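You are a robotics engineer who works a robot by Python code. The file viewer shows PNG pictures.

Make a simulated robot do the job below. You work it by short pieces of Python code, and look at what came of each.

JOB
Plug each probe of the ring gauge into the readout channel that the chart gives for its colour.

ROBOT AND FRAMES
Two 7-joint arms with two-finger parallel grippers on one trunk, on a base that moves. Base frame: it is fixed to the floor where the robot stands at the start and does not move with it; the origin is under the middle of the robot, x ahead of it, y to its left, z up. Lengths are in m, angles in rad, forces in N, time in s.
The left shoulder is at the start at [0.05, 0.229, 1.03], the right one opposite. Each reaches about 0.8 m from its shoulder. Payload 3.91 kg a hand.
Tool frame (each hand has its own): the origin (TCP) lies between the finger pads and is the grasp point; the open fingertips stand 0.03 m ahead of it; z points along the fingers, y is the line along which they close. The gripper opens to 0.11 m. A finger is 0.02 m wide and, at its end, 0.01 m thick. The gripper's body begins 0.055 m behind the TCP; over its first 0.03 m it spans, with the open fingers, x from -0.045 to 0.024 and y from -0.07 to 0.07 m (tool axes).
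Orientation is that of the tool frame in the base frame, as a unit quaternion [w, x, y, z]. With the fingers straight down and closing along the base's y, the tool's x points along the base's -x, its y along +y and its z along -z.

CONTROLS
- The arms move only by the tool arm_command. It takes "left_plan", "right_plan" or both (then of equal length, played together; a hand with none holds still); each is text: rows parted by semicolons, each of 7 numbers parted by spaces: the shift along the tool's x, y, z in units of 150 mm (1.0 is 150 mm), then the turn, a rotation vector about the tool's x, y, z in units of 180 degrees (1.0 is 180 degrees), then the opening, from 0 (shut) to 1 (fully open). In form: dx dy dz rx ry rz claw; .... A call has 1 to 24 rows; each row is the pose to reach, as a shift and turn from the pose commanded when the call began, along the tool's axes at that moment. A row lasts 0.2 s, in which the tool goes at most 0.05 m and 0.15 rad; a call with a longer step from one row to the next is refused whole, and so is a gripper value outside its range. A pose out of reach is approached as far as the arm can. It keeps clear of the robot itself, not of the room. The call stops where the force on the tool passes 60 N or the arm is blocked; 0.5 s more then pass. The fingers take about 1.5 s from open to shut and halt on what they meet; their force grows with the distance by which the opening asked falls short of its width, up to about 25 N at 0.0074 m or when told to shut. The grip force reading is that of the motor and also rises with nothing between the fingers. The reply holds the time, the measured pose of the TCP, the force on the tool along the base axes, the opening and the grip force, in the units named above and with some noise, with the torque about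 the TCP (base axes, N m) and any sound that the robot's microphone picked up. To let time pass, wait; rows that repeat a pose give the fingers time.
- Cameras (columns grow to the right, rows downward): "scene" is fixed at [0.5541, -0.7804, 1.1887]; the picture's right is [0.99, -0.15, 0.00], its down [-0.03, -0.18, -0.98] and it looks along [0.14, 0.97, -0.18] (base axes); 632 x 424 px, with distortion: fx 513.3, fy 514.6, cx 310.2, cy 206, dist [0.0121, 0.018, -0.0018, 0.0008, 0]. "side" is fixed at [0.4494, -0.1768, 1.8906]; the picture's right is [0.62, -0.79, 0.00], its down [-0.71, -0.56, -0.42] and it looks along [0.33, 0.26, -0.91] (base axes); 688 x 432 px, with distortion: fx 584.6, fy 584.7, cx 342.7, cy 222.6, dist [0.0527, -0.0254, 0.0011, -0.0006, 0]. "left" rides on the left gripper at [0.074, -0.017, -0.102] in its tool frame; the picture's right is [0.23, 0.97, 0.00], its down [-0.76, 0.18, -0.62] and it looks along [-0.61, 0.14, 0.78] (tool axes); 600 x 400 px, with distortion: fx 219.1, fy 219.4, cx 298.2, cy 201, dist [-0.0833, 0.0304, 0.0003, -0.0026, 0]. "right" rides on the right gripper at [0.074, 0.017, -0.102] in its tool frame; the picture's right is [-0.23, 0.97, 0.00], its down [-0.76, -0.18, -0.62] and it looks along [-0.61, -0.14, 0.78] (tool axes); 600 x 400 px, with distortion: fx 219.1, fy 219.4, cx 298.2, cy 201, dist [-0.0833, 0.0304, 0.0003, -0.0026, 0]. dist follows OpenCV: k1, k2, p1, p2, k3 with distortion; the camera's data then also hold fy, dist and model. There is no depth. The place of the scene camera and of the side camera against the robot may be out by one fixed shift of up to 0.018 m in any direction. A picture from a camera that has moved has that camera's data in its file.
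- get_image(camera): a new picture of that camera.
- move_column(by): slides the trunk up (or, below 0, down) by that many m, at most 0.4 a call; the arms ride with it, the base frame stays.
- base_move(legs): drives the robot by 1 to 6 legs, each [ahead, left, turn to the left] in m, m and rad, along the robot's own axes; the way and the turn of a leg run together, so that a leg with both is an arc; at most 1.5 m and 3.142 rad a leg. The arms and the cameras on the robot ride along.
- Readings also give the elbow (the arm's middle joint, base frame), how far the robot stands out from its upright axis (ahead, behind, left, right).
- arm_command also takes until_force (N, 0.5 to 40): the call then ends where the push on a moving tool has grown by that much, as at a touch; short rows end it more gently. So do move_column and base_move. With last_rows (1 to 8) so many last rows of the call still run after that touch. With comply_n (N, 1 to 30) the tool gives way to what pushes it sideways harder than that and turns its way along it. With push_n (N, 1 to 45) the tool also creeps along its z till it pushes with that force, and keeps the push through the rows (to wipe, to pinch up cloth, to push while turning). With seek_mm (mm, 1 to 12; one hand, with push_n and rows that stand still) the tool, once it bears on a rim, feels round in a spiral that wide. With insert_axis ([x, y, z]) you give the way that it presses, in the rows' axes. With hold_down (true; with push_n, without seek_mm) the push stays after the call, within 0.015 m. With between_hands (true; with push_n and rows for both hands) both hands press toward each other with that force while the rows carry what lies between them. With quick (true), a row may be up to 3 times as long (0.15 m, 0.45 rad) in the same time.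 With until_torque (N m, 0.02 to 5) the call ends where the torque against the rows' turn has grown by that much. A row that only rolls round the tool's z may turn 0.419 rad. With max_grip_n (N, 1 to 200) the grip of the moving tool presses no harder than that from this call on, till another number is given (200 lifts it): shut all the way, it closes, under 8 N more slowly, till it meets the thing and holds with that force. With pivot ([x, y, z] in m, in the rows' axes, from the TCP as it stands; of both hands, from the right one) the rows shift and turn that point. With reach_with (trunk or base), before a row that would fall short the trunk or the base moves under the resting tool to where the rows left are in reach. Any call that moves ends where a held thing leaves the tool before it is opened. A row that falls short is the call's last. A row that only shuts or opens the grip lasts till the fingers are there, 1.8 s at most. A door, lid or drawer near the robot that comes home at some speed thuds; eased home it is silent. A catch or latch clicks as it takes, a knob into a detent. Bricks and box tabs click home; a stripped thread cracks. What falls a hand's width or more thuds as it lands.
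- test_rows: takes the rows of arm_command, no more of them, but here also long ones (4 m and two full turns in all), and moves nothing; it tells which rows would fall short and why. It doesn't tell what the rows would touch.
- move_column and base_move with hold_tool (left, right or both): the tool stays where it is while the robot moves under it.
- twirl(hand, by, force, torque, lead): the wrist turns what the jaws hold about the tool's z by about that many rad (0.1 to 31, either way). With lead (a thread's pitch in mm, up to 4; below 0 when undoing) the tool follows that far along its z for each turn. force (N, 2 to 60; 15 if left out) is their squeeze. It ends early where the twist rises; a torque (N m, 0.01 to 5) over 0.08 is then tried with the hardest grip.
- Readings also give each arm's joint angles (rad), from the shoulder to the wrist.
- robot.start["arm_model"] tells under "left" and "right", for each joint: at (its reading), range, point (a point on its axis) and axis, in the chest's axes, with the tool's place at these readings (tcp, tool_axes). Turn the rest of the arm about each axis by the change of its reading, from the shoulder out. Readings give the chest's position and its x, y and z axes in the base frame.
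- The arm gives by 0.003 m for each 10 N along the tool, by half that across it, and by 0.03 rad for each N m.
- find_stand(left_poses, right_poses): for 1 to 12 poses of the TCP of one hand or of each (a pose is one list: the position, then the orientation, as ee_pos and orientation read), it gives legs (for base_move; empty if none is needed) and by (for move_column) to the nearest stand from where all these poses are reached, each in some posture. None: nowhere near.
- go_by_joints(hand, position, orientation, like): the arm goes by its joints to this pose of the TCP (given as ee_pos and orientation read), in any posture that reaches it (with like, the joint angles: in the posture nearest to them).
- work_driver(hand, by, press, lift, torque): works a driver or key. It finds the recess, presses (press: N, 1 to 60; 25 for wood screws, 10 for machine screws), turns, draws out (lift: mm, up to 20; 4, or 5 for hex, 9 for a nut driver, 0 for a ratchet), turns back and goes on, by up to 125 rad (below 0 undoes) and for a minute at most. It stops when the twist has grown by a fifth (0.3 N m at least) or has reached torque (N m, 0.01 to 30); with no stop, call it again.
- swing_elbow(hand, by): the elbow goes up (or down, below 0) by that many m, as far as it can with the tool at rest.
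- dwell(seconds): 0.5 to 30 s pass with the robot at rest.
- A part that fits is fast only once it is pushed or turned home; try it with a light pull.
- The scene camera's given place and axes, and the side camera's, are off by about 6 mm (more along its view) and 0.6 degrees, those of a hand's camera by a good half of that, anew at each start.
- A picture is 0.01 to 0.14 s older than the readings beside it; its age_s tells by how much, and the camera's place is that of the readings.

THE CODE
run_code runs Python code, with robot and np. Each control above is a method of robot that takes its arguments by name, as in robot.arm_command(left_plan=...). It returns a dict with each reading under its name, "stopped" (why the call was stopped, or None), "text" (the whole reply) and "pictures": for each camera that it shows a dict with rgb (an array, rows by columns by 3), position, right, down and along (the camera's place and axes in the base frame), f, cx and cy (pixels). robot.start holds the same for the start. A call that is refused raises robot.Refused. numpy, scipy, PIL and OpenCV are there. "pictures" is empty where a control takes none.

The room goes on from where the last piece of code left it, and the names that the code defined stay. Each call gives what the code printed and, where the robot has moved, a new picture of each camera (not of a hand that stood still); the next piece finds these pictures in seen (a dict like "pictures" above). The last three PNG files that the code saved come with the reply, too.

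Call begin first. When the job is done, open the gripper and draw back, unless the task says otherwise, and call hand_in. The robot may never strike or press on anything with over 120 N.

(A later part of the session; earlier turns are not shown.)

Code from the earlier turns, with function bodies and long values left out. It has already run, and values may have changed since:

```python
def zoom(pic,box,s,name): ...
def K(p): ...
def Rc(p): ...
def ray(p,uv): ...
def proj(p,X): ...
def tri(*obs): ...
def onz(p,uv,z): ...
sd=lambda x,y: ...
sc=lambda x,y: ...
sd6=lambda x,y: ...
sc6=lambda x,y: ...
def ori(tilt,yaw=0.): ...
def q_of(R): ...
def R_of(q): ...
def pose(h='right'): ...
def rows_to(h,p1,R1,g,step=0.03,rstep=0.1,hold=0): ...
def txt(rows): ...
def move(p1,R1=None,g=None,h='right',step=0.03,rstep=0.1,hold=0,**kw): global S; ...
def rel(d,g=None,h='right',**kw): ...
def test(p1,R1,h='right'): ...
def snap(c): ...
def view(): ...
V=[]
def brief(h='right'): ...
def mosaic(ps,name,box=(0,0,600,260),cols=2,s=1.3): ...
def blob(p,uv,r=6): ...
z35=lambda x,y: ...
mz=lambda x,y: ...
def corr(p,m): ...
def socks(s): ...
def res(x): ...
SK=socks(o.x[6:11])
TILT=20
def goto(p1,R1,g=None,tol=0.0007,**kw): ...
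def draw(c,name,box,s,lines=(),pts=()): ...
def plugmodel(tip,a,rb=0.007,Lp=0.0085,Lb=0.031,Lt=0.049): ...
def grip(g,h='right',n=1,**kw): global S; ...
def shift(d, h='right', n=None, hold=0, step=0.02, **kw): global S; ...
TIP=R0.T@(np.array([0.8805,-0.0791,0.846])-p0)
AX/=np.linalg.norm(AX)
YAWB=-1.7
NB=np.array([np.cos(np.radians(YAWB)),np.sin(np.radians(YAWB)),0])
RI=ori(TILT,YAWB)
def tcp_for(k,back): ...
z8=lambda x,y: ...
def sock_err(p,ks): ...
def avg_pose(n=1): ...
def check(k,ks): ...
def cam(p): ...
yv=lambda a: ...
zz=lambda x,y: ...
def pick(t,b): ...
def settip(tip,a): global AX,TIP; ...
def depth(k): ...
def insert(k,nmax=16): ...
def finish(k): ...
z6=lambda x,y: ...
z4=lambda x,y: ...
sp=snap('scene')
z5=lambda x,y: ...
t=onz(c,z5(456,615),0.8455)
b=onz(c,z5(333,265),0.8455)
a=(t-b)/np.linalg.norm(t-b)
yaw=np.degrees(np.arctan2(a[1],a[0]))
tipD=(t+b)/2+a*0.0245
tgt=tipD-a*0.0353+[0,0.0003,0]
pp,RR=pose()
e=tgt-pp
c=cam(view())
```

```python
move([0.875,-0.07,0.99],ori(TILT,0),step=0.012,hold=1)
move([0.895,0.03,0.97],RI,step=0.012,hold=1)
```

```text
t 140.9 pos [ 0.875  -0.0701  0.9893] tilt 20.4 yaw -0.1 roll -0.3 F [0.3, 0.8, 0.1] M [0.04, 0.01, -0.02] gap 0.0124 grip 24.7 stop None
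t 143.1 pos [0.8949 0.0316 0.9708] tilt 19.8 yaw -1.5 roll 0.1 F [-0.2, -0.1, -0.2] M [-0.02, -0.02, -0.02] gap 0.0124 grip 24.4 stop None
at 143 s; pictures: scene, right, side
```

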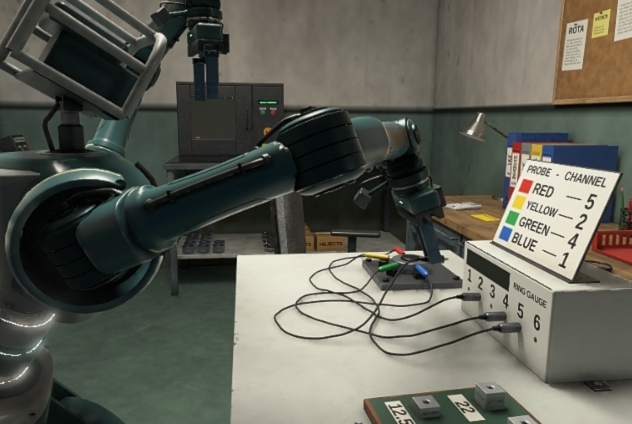

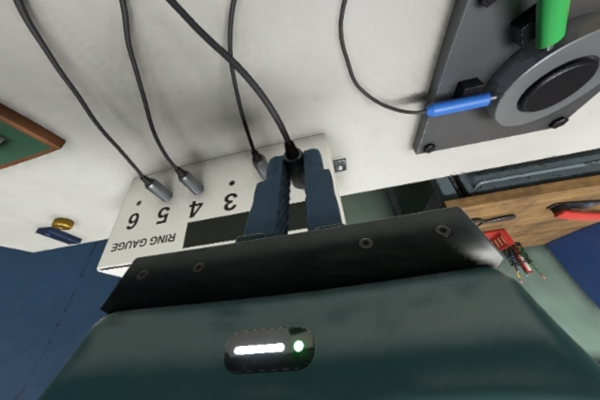

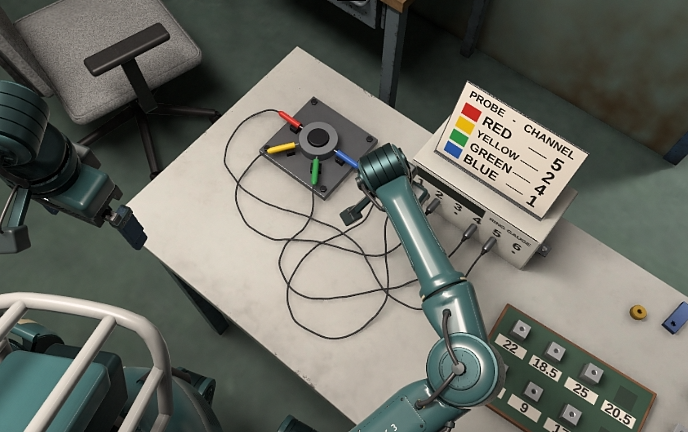

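```python
move(tcp_for(1,0.03)+[0,0.0015,0.002],RI,step=0.008,hold=1)
move(tcp_for(1,0.012)+[0,0.0012,0.0005],RI,step=0.005,hold=2)
al,lat=check(1,[3,6])
c=cam(V[-1]);pp,RR=pose();draw(c,'a.png',(160,110,380,240),6,plugmodel(pp+RR@(TIP+[0,-.0004,0]),RR@AX,Lp=0.01,Lb=0.03),list(SK.values()))
```

```text
t 144.8 pos [0.907  0.0258 0.9157] tilt 19.9 yaw -1.9 roll 0.3 F [0.2, 0.2, 0.7] M [-0.03, -0.01, 0.05] gap 0.0124 grip 24.8 stop None
t 146.1 pos [0.9258 0.0288 0.9141] tilt 20.2 yaw -2.0 roll -0.2 F [-0.5, -0.3, -0.5] M [-0.01, 0.01, 0.01] gap 0.0124 grip 24.8 stop None
3 [ 0.0244  0.8237 -0.7962]
6 [ 0.0234  0.7891 -0.9176]
tip [0.9606 0.0271 0.8879] to go along 10.6 mm, lateral [-0.0199 -0.6693 -0.5412]
at 146 s; pictures: scene, right, side, b.png, a.png
```

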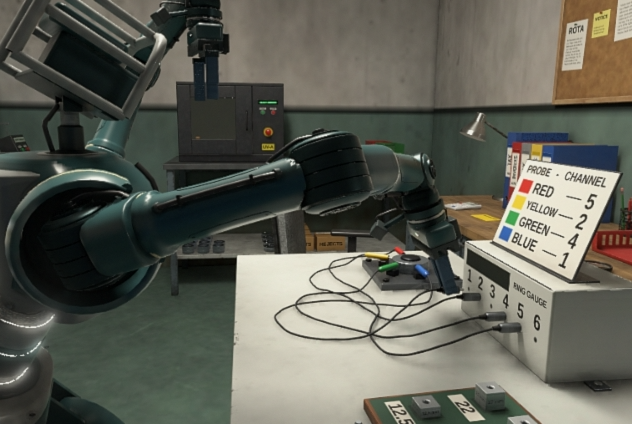

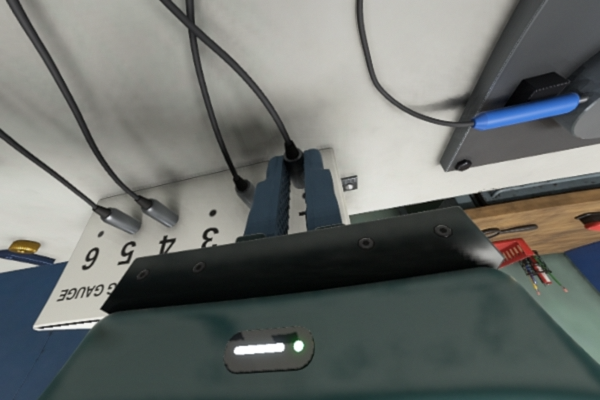

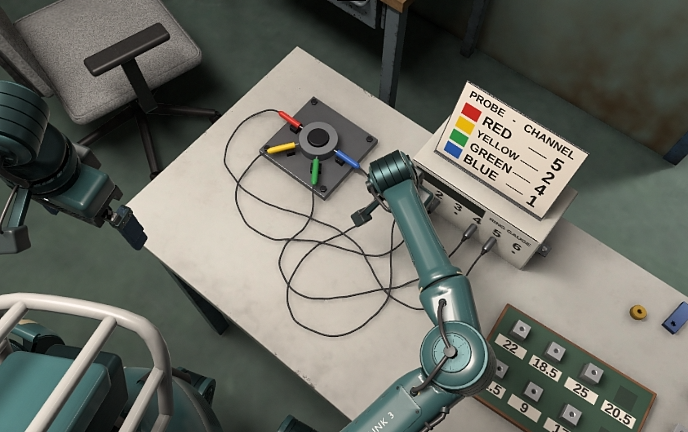

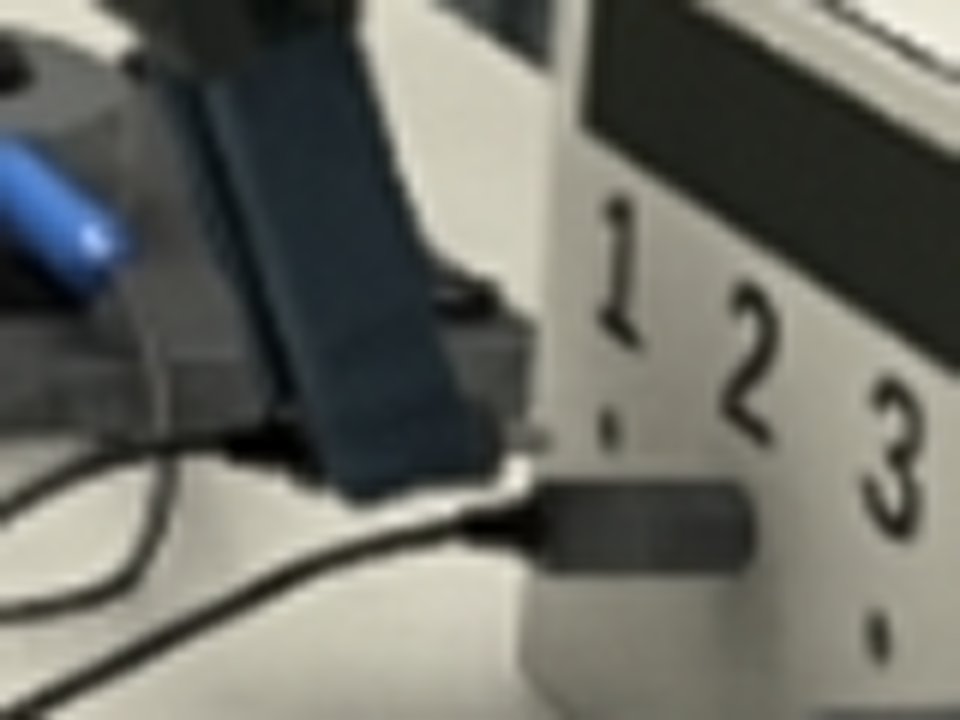

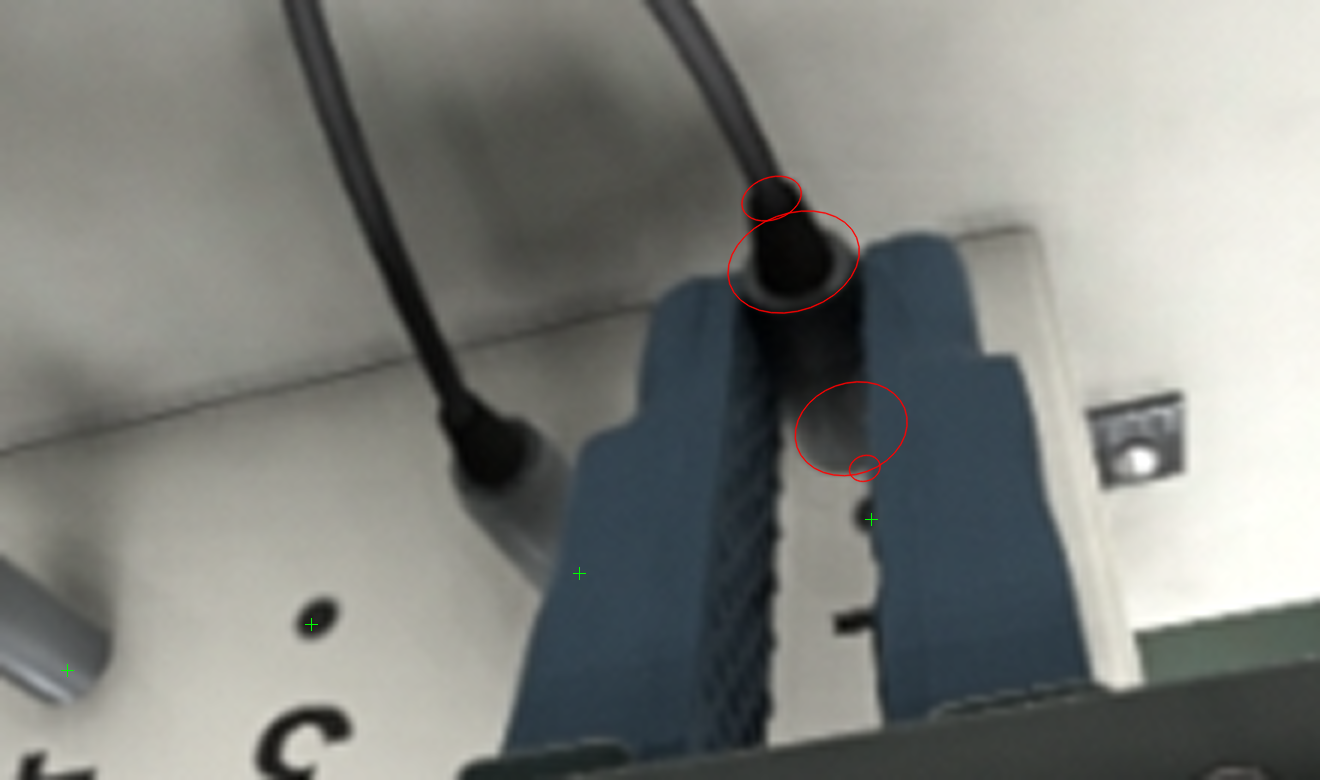

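```python
shift(NB*(al-0.0035)+[0,-0.0004,0.0002],step=0.003,hold=2)
al,lat=check(1,[3,6])
c=cam(V[-1]);pp,RR=pose();draw(c,'a.png',(240,110,360,230),8,plugmodel(pp+RR@(TIP+[0,-.0004,0]),RR@AX,Lp=0.01,Lb=0.03),list(SK.values()))
```

```text
t 147.2 pos [0.9319 0.0278 0.9154] tilt 20.2 yaw -2.0 roll -0.2 F [-0.6, 0.2, -0.5] M [0.0, 0.0, 0.0] gap 0.0124 grip 24.6 stop None
3 [0.0095 0.3201 0.3966]
6 [0.0009 0.0291 0.3169]
tip [0.9667 0.0261 0.8892] to go along 4.5 mm, lateral [-0.0143 -0.4829 -0.6275]
at 147 s; pictures: scene, right, side, b.png, a.png
```

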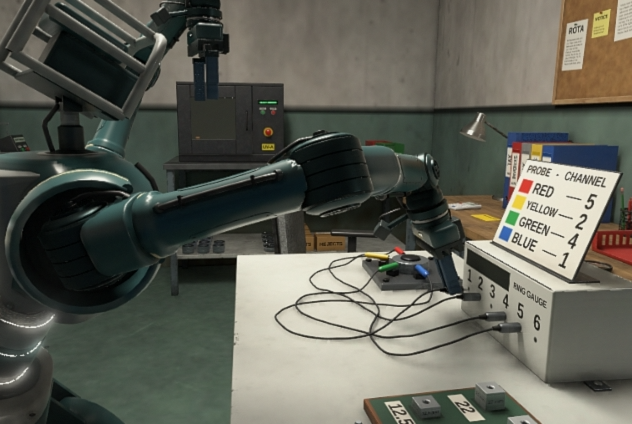

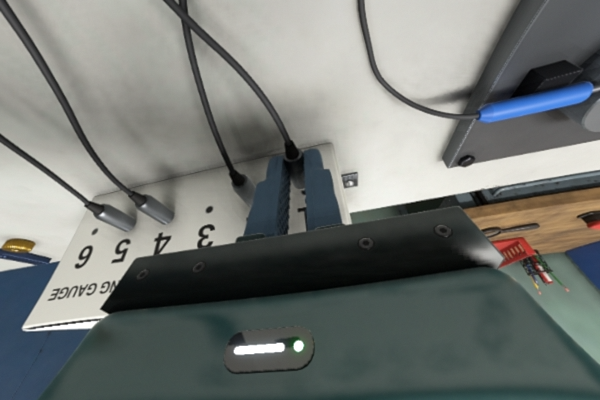

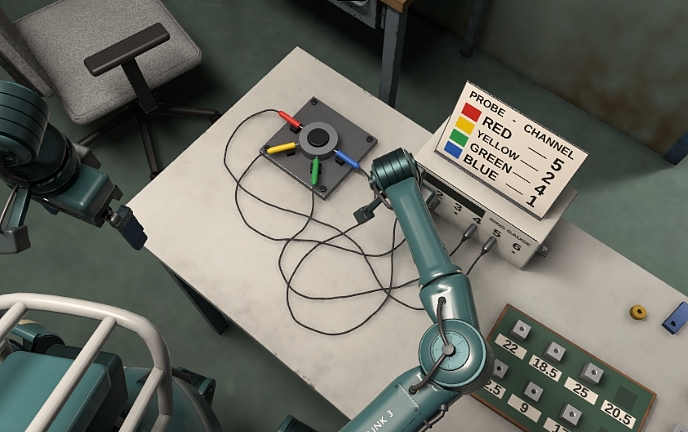

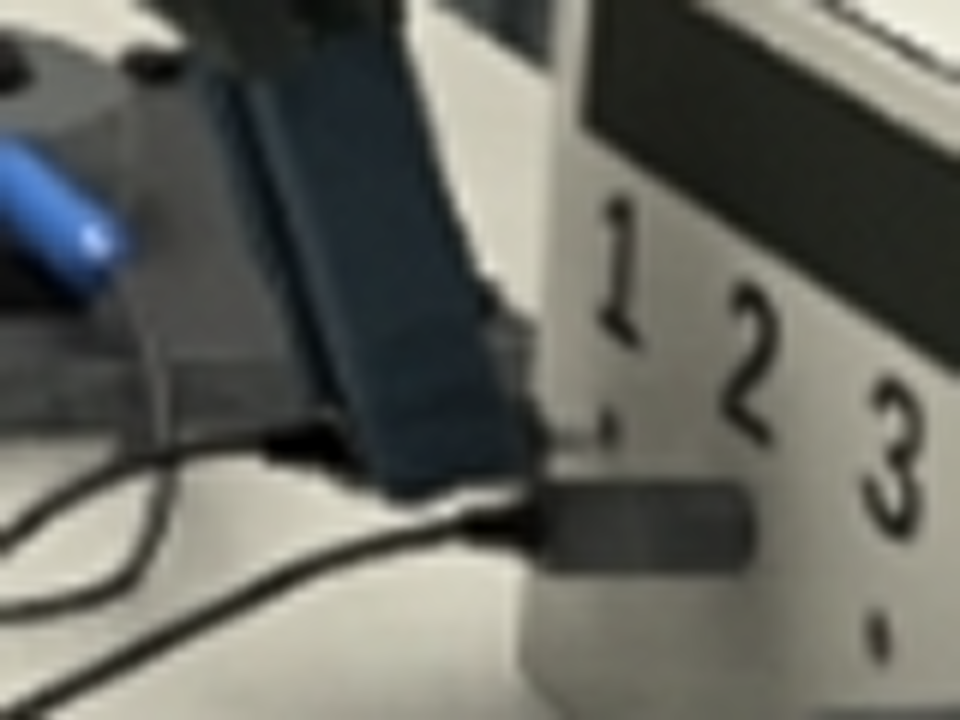

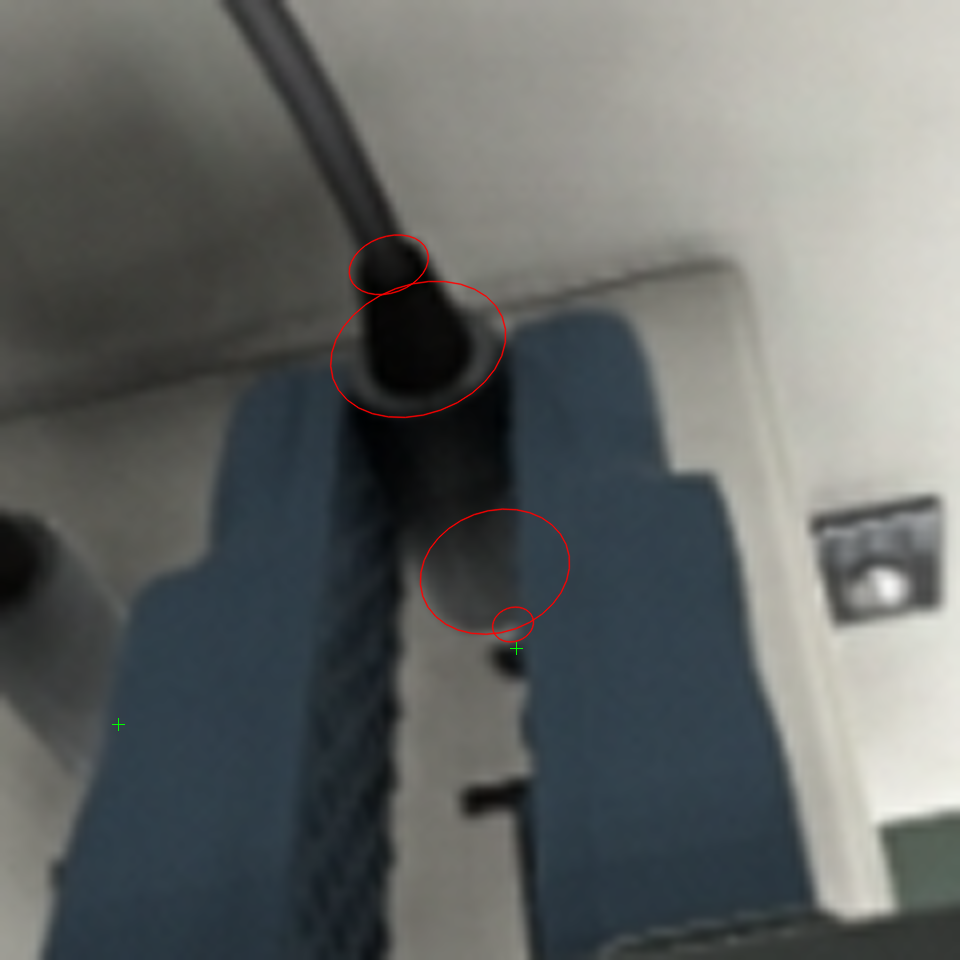

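```python
shift(NB*0.002+[0,0.0002,0.0005],n=2,hold=1)
print('snap',insert(1))
check(1,[3,6]);
```

```text
t 148.1 pos [0.9334 0.0287 0.9157] tilt 20.2 yaw -2.0 roll -0.2 F [-0.3, 0.0, -0.8] M [-0.01, 0.01, -0.02] gap 0.0124 grip 25.0 stop None
t 149.0 pos [0.935  0.0284 0.9162] tilt 20.0 yaw -2.0 roll -0.2 F [-2.0, 1.3, 0.1] M [0.03, 0.03, 0.01] gap 0.0124 grip 25.0 stop None
    depth -1.5
t 149.9 pos [0.9354 0.0295 0.9162] tilt 20.0 yaw -2.0 roll -0.2 F [-3.1, 1.2, -0.4] M [-0.01, 0.04, 0.01] gap 0.0124 grip 24.8 stop None
    depth -1.1
t 150.8 pos [0.937  0.0293 0.916 ] tilt 20.0 yaw -2.0 roll -0.2 F [-3.6, -0.1, -0.9] M [-0.02, 0.07, 0.0] gap 0.0124 grip 24.8 stop None
    depth 0.5
t 151.7 pos [0.9376 0.028  0.917 ] tilt 19.8 yaw -2.2 roll -0.3 F [-5.2, -0.1, 0.0] M [0.04, 0.17, 0.0] gap 0.0124 grip 24.4 stop None
    depth 1.0
t 152.6 pos [0.939  0.0281 0.9164] tilt 19.7 yaw -2.0 roll -0.3 F [-8.8, 0.1, -0.5] M [-0.01, 0.23, -0.05] gap 0.0124 grip 25.0 stop None
    depth 2.4
t 153.5 pos [0.9393 0.0281 0.9164] tilt 19.5 yaw -2.0 roll -0.2 F [-9.5, 0.7, 0.0] M [0.0, 0.25, -0.02] gap 0.0124 grip 24.9 stop None
    depth 2.6
t 154.4 pos [0.9401 0.0288 0.9168] tilt 19.4 yaw -2.1 roll -0.5 F [-11.5, -1.1, -0.8] M [-0.01, 0.31, -0.01] gap 0.0124 grip 25.7 stop None
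    depth 3.3
t 155.3 pos [0.9403 0.0288 0.9168] tilt 19.4 yaw -2.1 roll -0.5 F [-11.1, 0.2, -0.4] M [0.0, 0.29, -0.01] gap 0.0124 grip 24.7 stop None
    depth 3.5
t 156.2 pos [0.9429 0.028  0.9162] tilt 19.5 yaw -2.0 roll -0.2 F [-8.4, 0.8, -0.7] M [0.02, 0.22, 0.03] gap 0.0124 grip 24.6 stop None
    ['heard: snap']
    depth 6.2
t 157.1 pos [0.9438 0.0279 0.9156] tilt 19.5 yaw -2.0 roll -0.2 F [-10.2, 0.6, -1.6] M [0.03, 0.24, 0.01] gap 0.0124 grip 25.4 stop None
    depth 7.1
t 158.0 pos [0.9439 0.0279 0.9157] tilt 19.5 yaw -2.0 roll -0.3 F [-12.2, 0.0, 0.1] M [-0.02, 0.29, -0.04] gap 0.0124 grip 25.1 stop None
    depth 7.2
t 158.9 pos [0.944  0.0279 0.9158] tilt 19.2 yaw -1.8 roll -0.5 F [-16.4, -0.6, -0.8] M [-0.01, 0.37, -0.03] gap 0.0124 grip 24.9 stop None
    depth 7.2
snap True
3 [-0.0065 -0.2199 -1.2528]
6 [-0.0192 -0.6482 -0.9388]
tip [0.9784 0.0262 0.889 ] to go along -7.2 mm, lateral [-0.0455 -1.534  -1.9157]
at 159 s; pictures: scene, right, side, b.png
```

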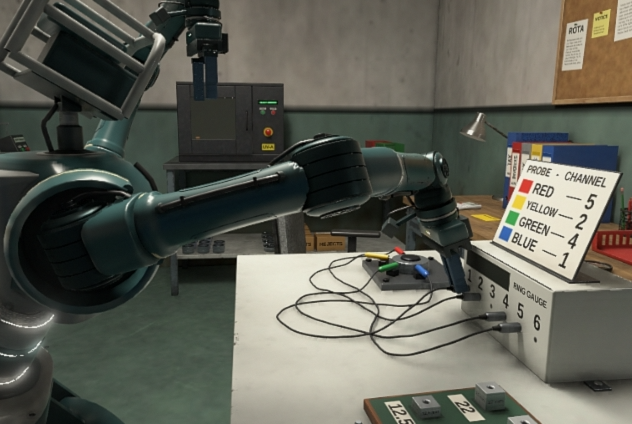

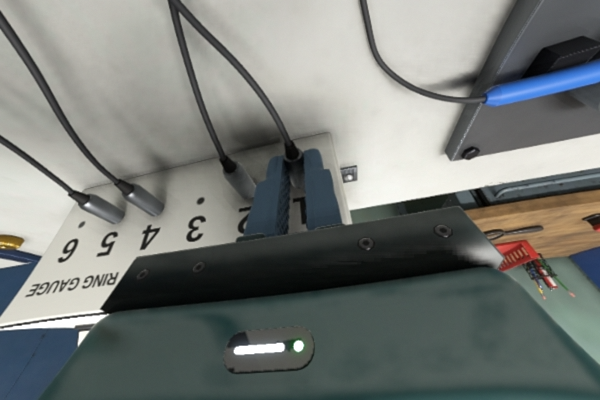

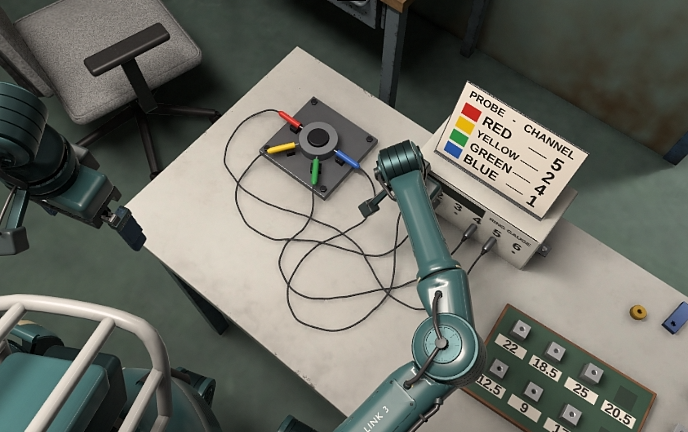

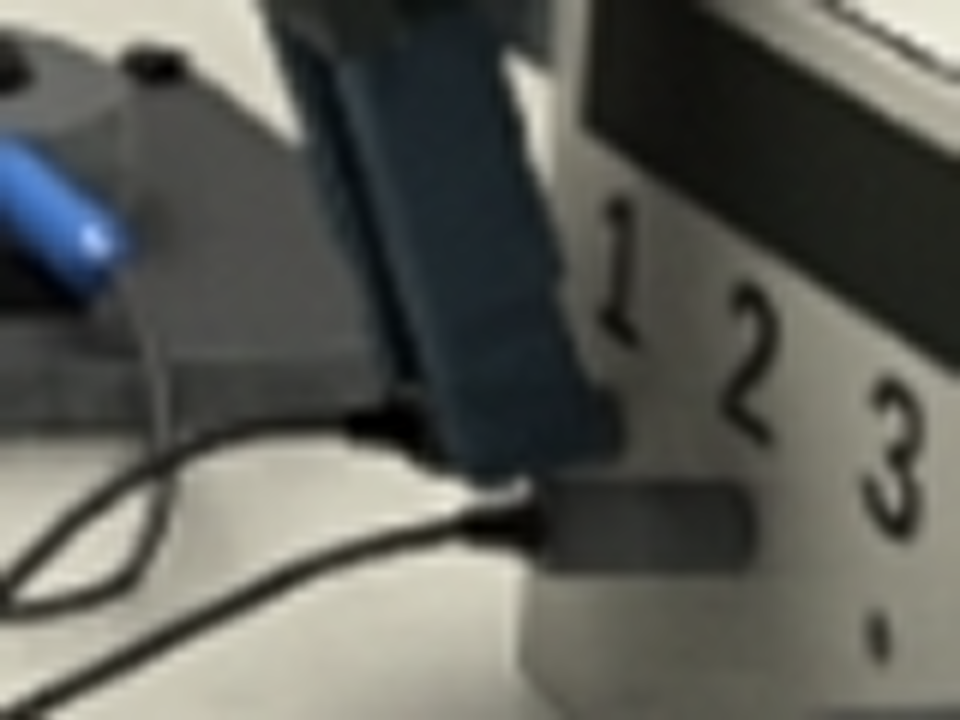

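```python
finish(1)
move([0.90,-0.058,0.97],ori(25,YAWB),1.0,hold=3)
f1=cam(view())
move([0.935,-0.058,1.02],ori(0,YAWB),1.0,hold=2) if False else None
ls=[]
for k in (1,2,4,5): ls+=plugmodel(SK[k]+NB*0.01+[0,0.0005,0.0003],NB,Lp=0.01,Lb=0.03)[1:]
draw(f1,'a.png',(170,90,450,240),5,ls)
zoom(f1,(170,90,450,240),5,'c.png')
sp=snap('scene');zoom(sp,(440,265,560,355),10,'b.png')
```

```text
t 160.2 pos [0.9438 0.0279 0.9155] tilt 19.7 yaw -2.0 roll -0.3 F [-7.2, 0.3, 0.1] M [0.03, 0.23, 0.02] gap 0.0124 grip 24.8 stop None
t 160.9 pos [0.9437 0.0278 0.9154] tilt 19.8 yaw -1.9 roll -0.2 F [-4.2, 2.1, -1.8] M [0.02, 0.1, 0.05] gap 0.0124 grip 25.4 stop None
t 161.6 pos [0.9437 0.0278 0.9154] tilt 19.8 yaw -1.9 roll -0.2 F [-5.0, 1.2, -0.5] M [0.02, 0.14, 0.08] gap 0.0124 grip 24.8 stop None
t 162.3 pos [0.9436 0.0278 0.9152] tilt 20.2 yaw -1.9 roll -0.2 F [-1.0, 2.4, 0.3] M [0.05, 0.04, 0.06] gap 0.0124 grip 25.3 stop None
t 163.0 pos [0.9435 0.0278 0.9151] tilt 20.3 yaw -1.9 roll -0.1 F [0.7, 2.7, 2.1] M [0.07, 0.0, 0.06] gap 0.0124 grip 24.9 stop None
t 163.7 pos [0.9448 0.028  0.9168] tilt 20.4 yaw -1.9 roll -0.0 F [3.0, 2.2, 1.4] M [0.03, -0.12, 0.1] gap 0.0124 grip 25.0 stop None
    depth under pull 8.5
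t 164.2 pos [0.9448 0.028  0.9168] tilt 20.4 yaw -1.9 roll -0.0 F [2.7, 2.2, 0.6] M [0.08, -0.09, 0.1] gap 0.0124 grip 25.1 stop None
t 165.4 pos [0.9449 0.0278 0.9168] tilt 20.4 yaw -1.9 roll -0.0 F [-0.9, 0.2, 0.1] M [0.0, 0.03, 0.01] gap 0.0262 grip 0.2 stop None
t 166.9 pos [0.9261 0.0289 0.9671] tilt 19.9 yaw -1.8 roll 0.1 F [0.1, -0.8, -0.7] M [0.02, -0.02, 0.05] gap 0.0262 grip 0.0 stop None
t 168.4 pos [ 0.8987 -0.0594  0.9686] tilt 25.0 yaw -1.8 roll -0.2 F [0.6, 0.0, -0.8] M [0.0, 0.06, 0.01] gap 0.11 grip 0.0 stop None
at 168 s; pictures: scene, right, side, a.png, c.png, b.png
```

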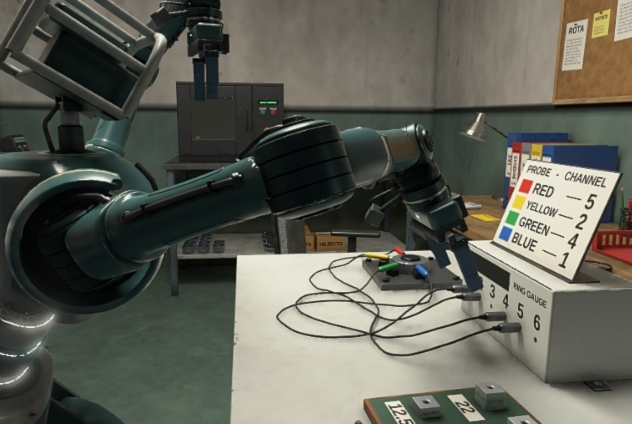

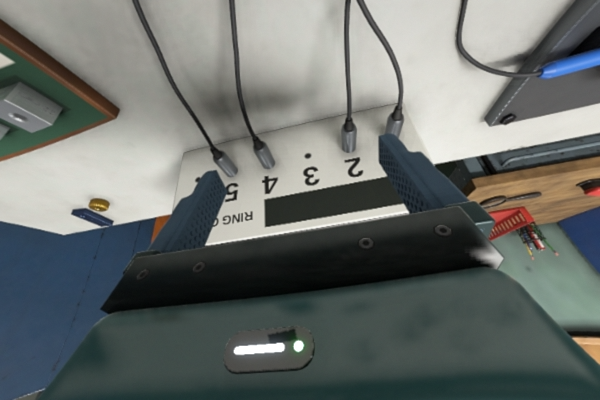

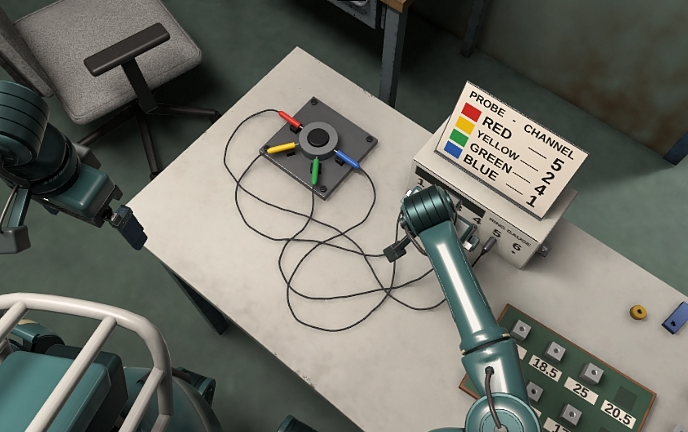

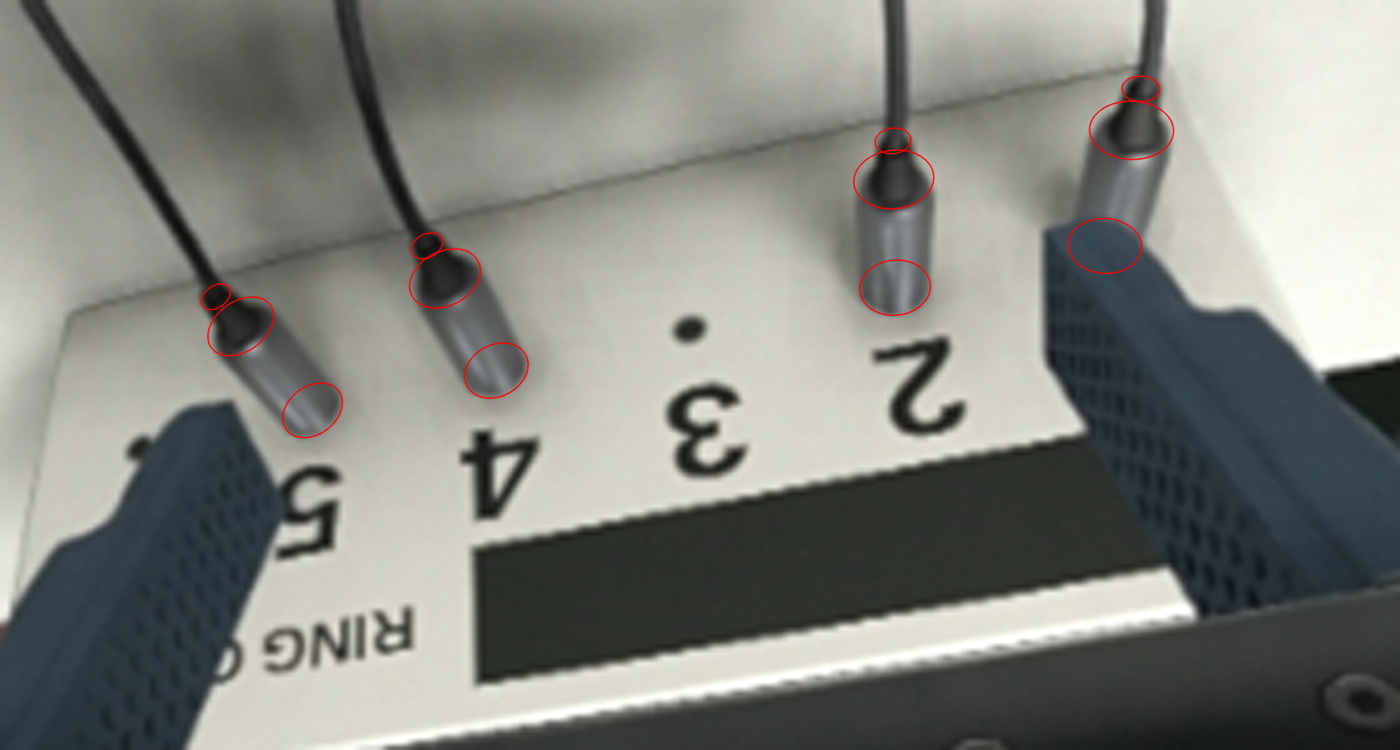

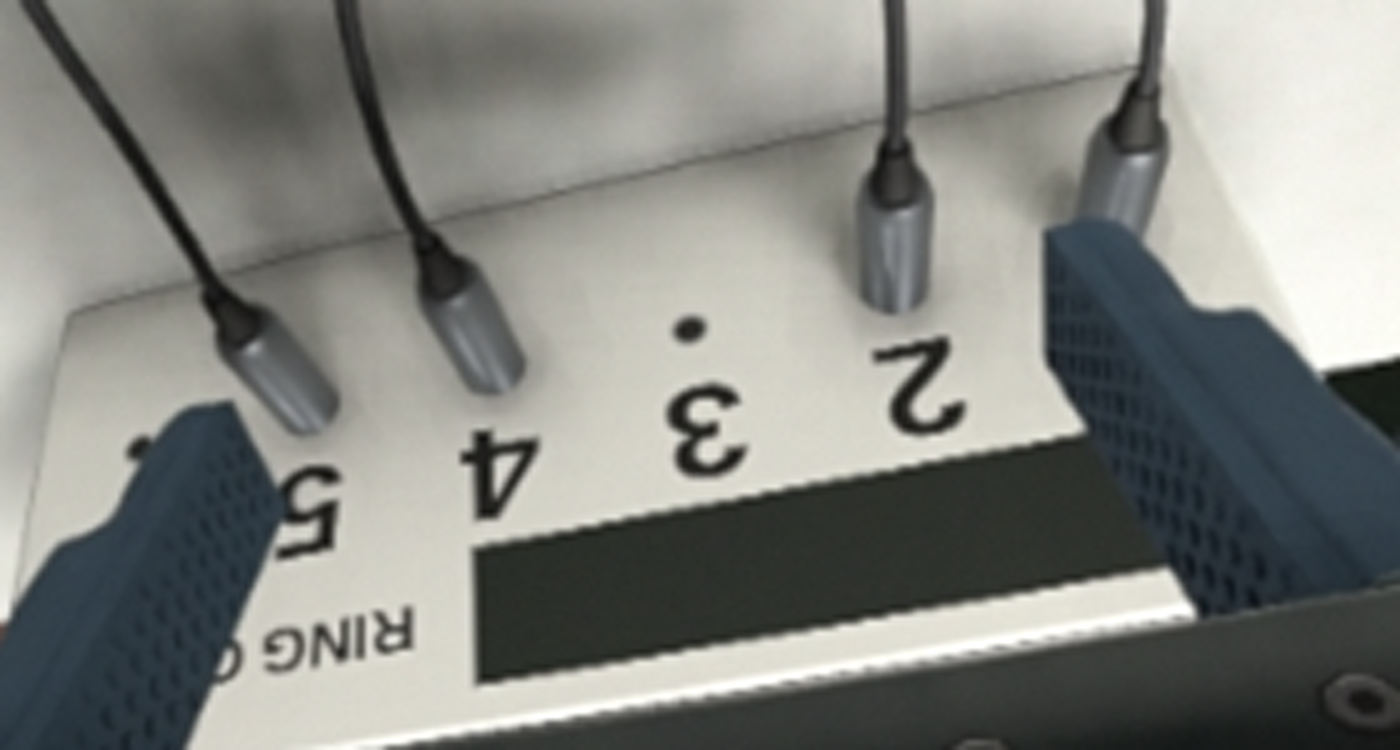

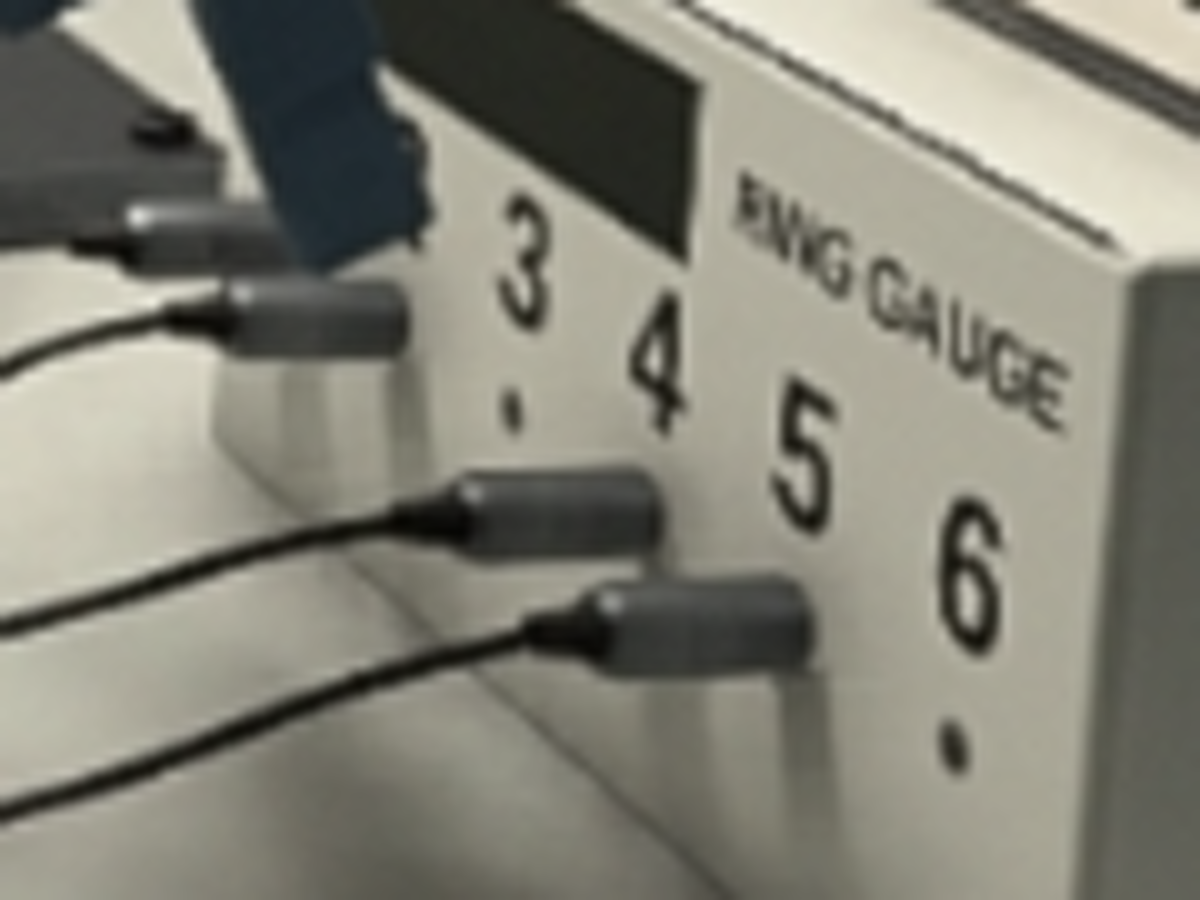

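```python
move([0.80,-0.06,1.08],ori(10,0),1.0,step=0.02)
move([0.66,-0.20,1.15],ori(0,0),1.0,step=0.025)
S=robot.dwell(seconds=4);brief()
sp=snap('scene');zoom(sp,(260,150,632,424),3.6,'b.png')
sd_=snap('side');zoom(sd_,(200,70,600,350),3.5,'a.png')
```

```text
t 170.5 pos [ 0.7997 -0.0581  1.082 ] tilt 10.3 yaw 0.1 roll -0.1 F [0.0, -0.8, 1.1] M [0.0, 0.02, 0.03] gap 0.11 grip 0.0 stop None
t 172.5 pos [ 0.6758 -0.1852  1.1424] tilt 0.9 yaw 0.2 roll -0.0 F [-0.7, 0.6, -0.2] M [-0.04, -0.03, -0.01] gap 0.11 grip 0.0 stop None
    ['right hand out of reach, approached as far as the arm can: row 9 (row 9: joint 1, 6 at its end (1 is at the shoulder); short by 0.023 m and 0.017 rad)']
t 176.5 pos [ 0.6759 -0.185   1.1424] tilt 0.9 yaw 0.2 roll -0.1 F [0.0, 0.9, -0.1] M [0.0, -0.04, 0.04] gap 0.11 grip 0.0 stop None
at 177 s; pictures: scene, right, side, b.png, a.png
```

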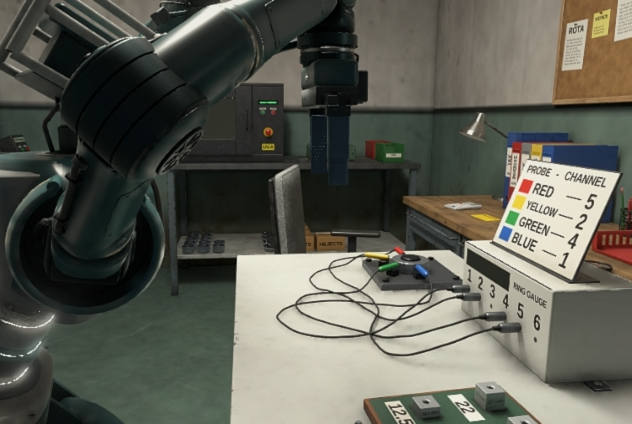

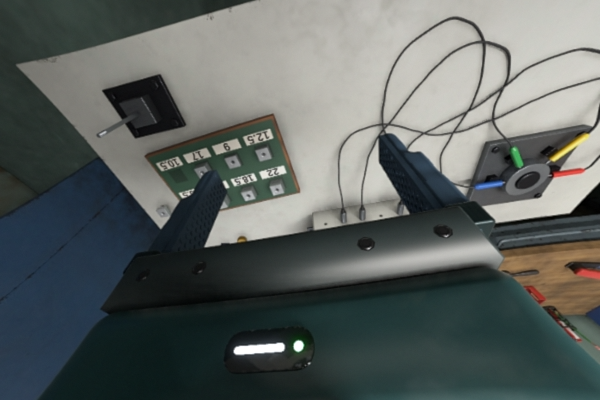

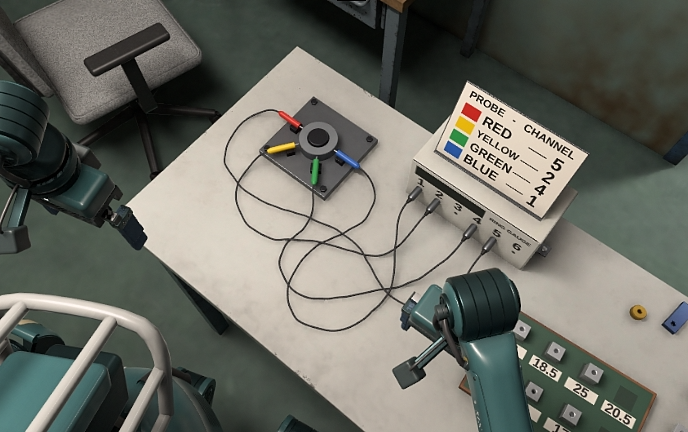

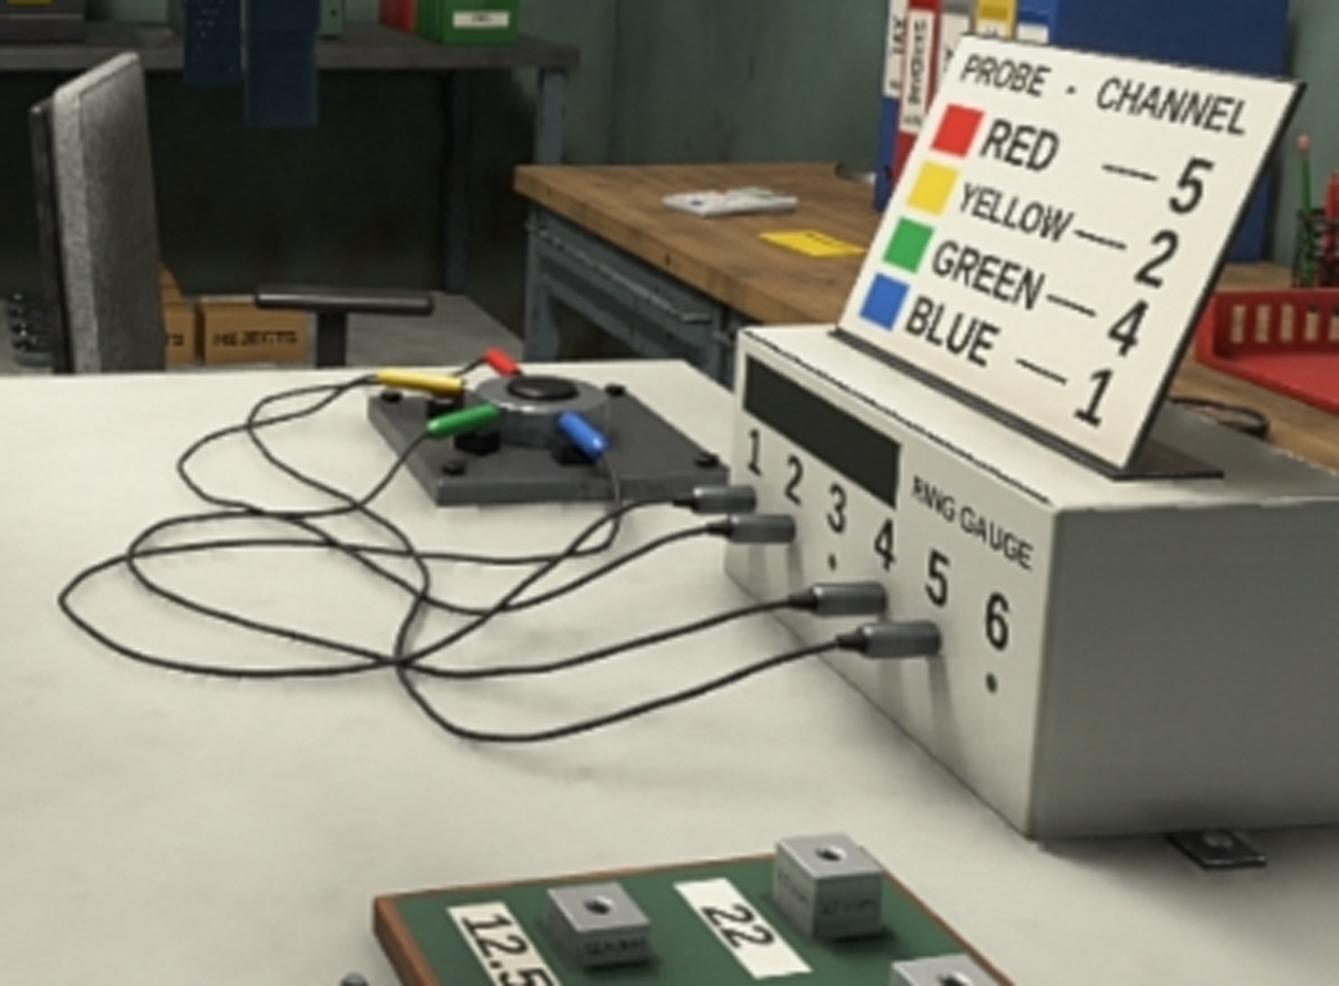

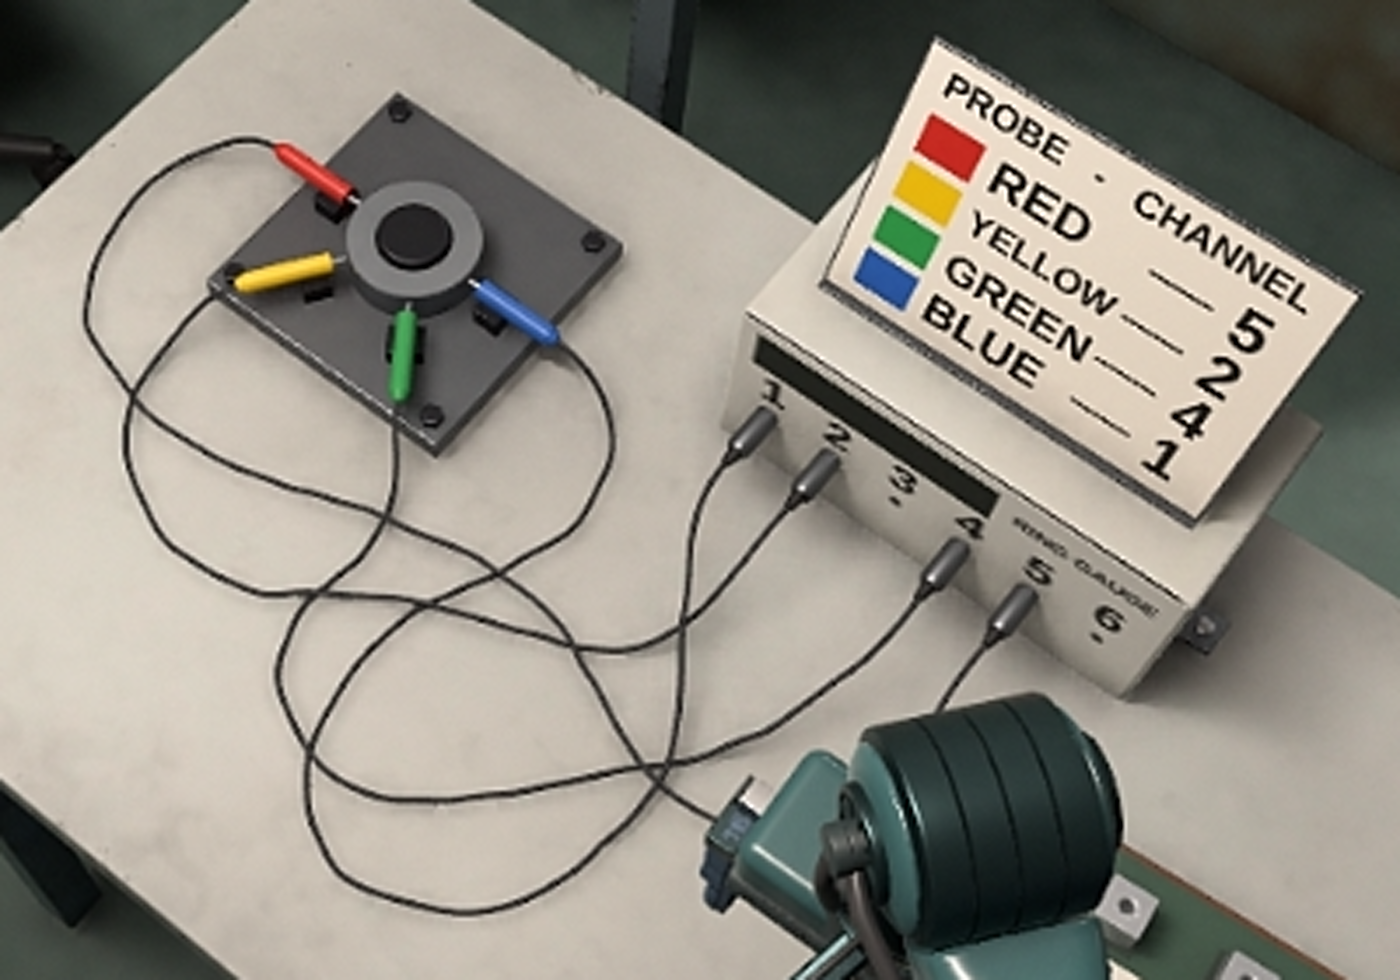

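Request:
hand_in()

```text
Handed in.
```

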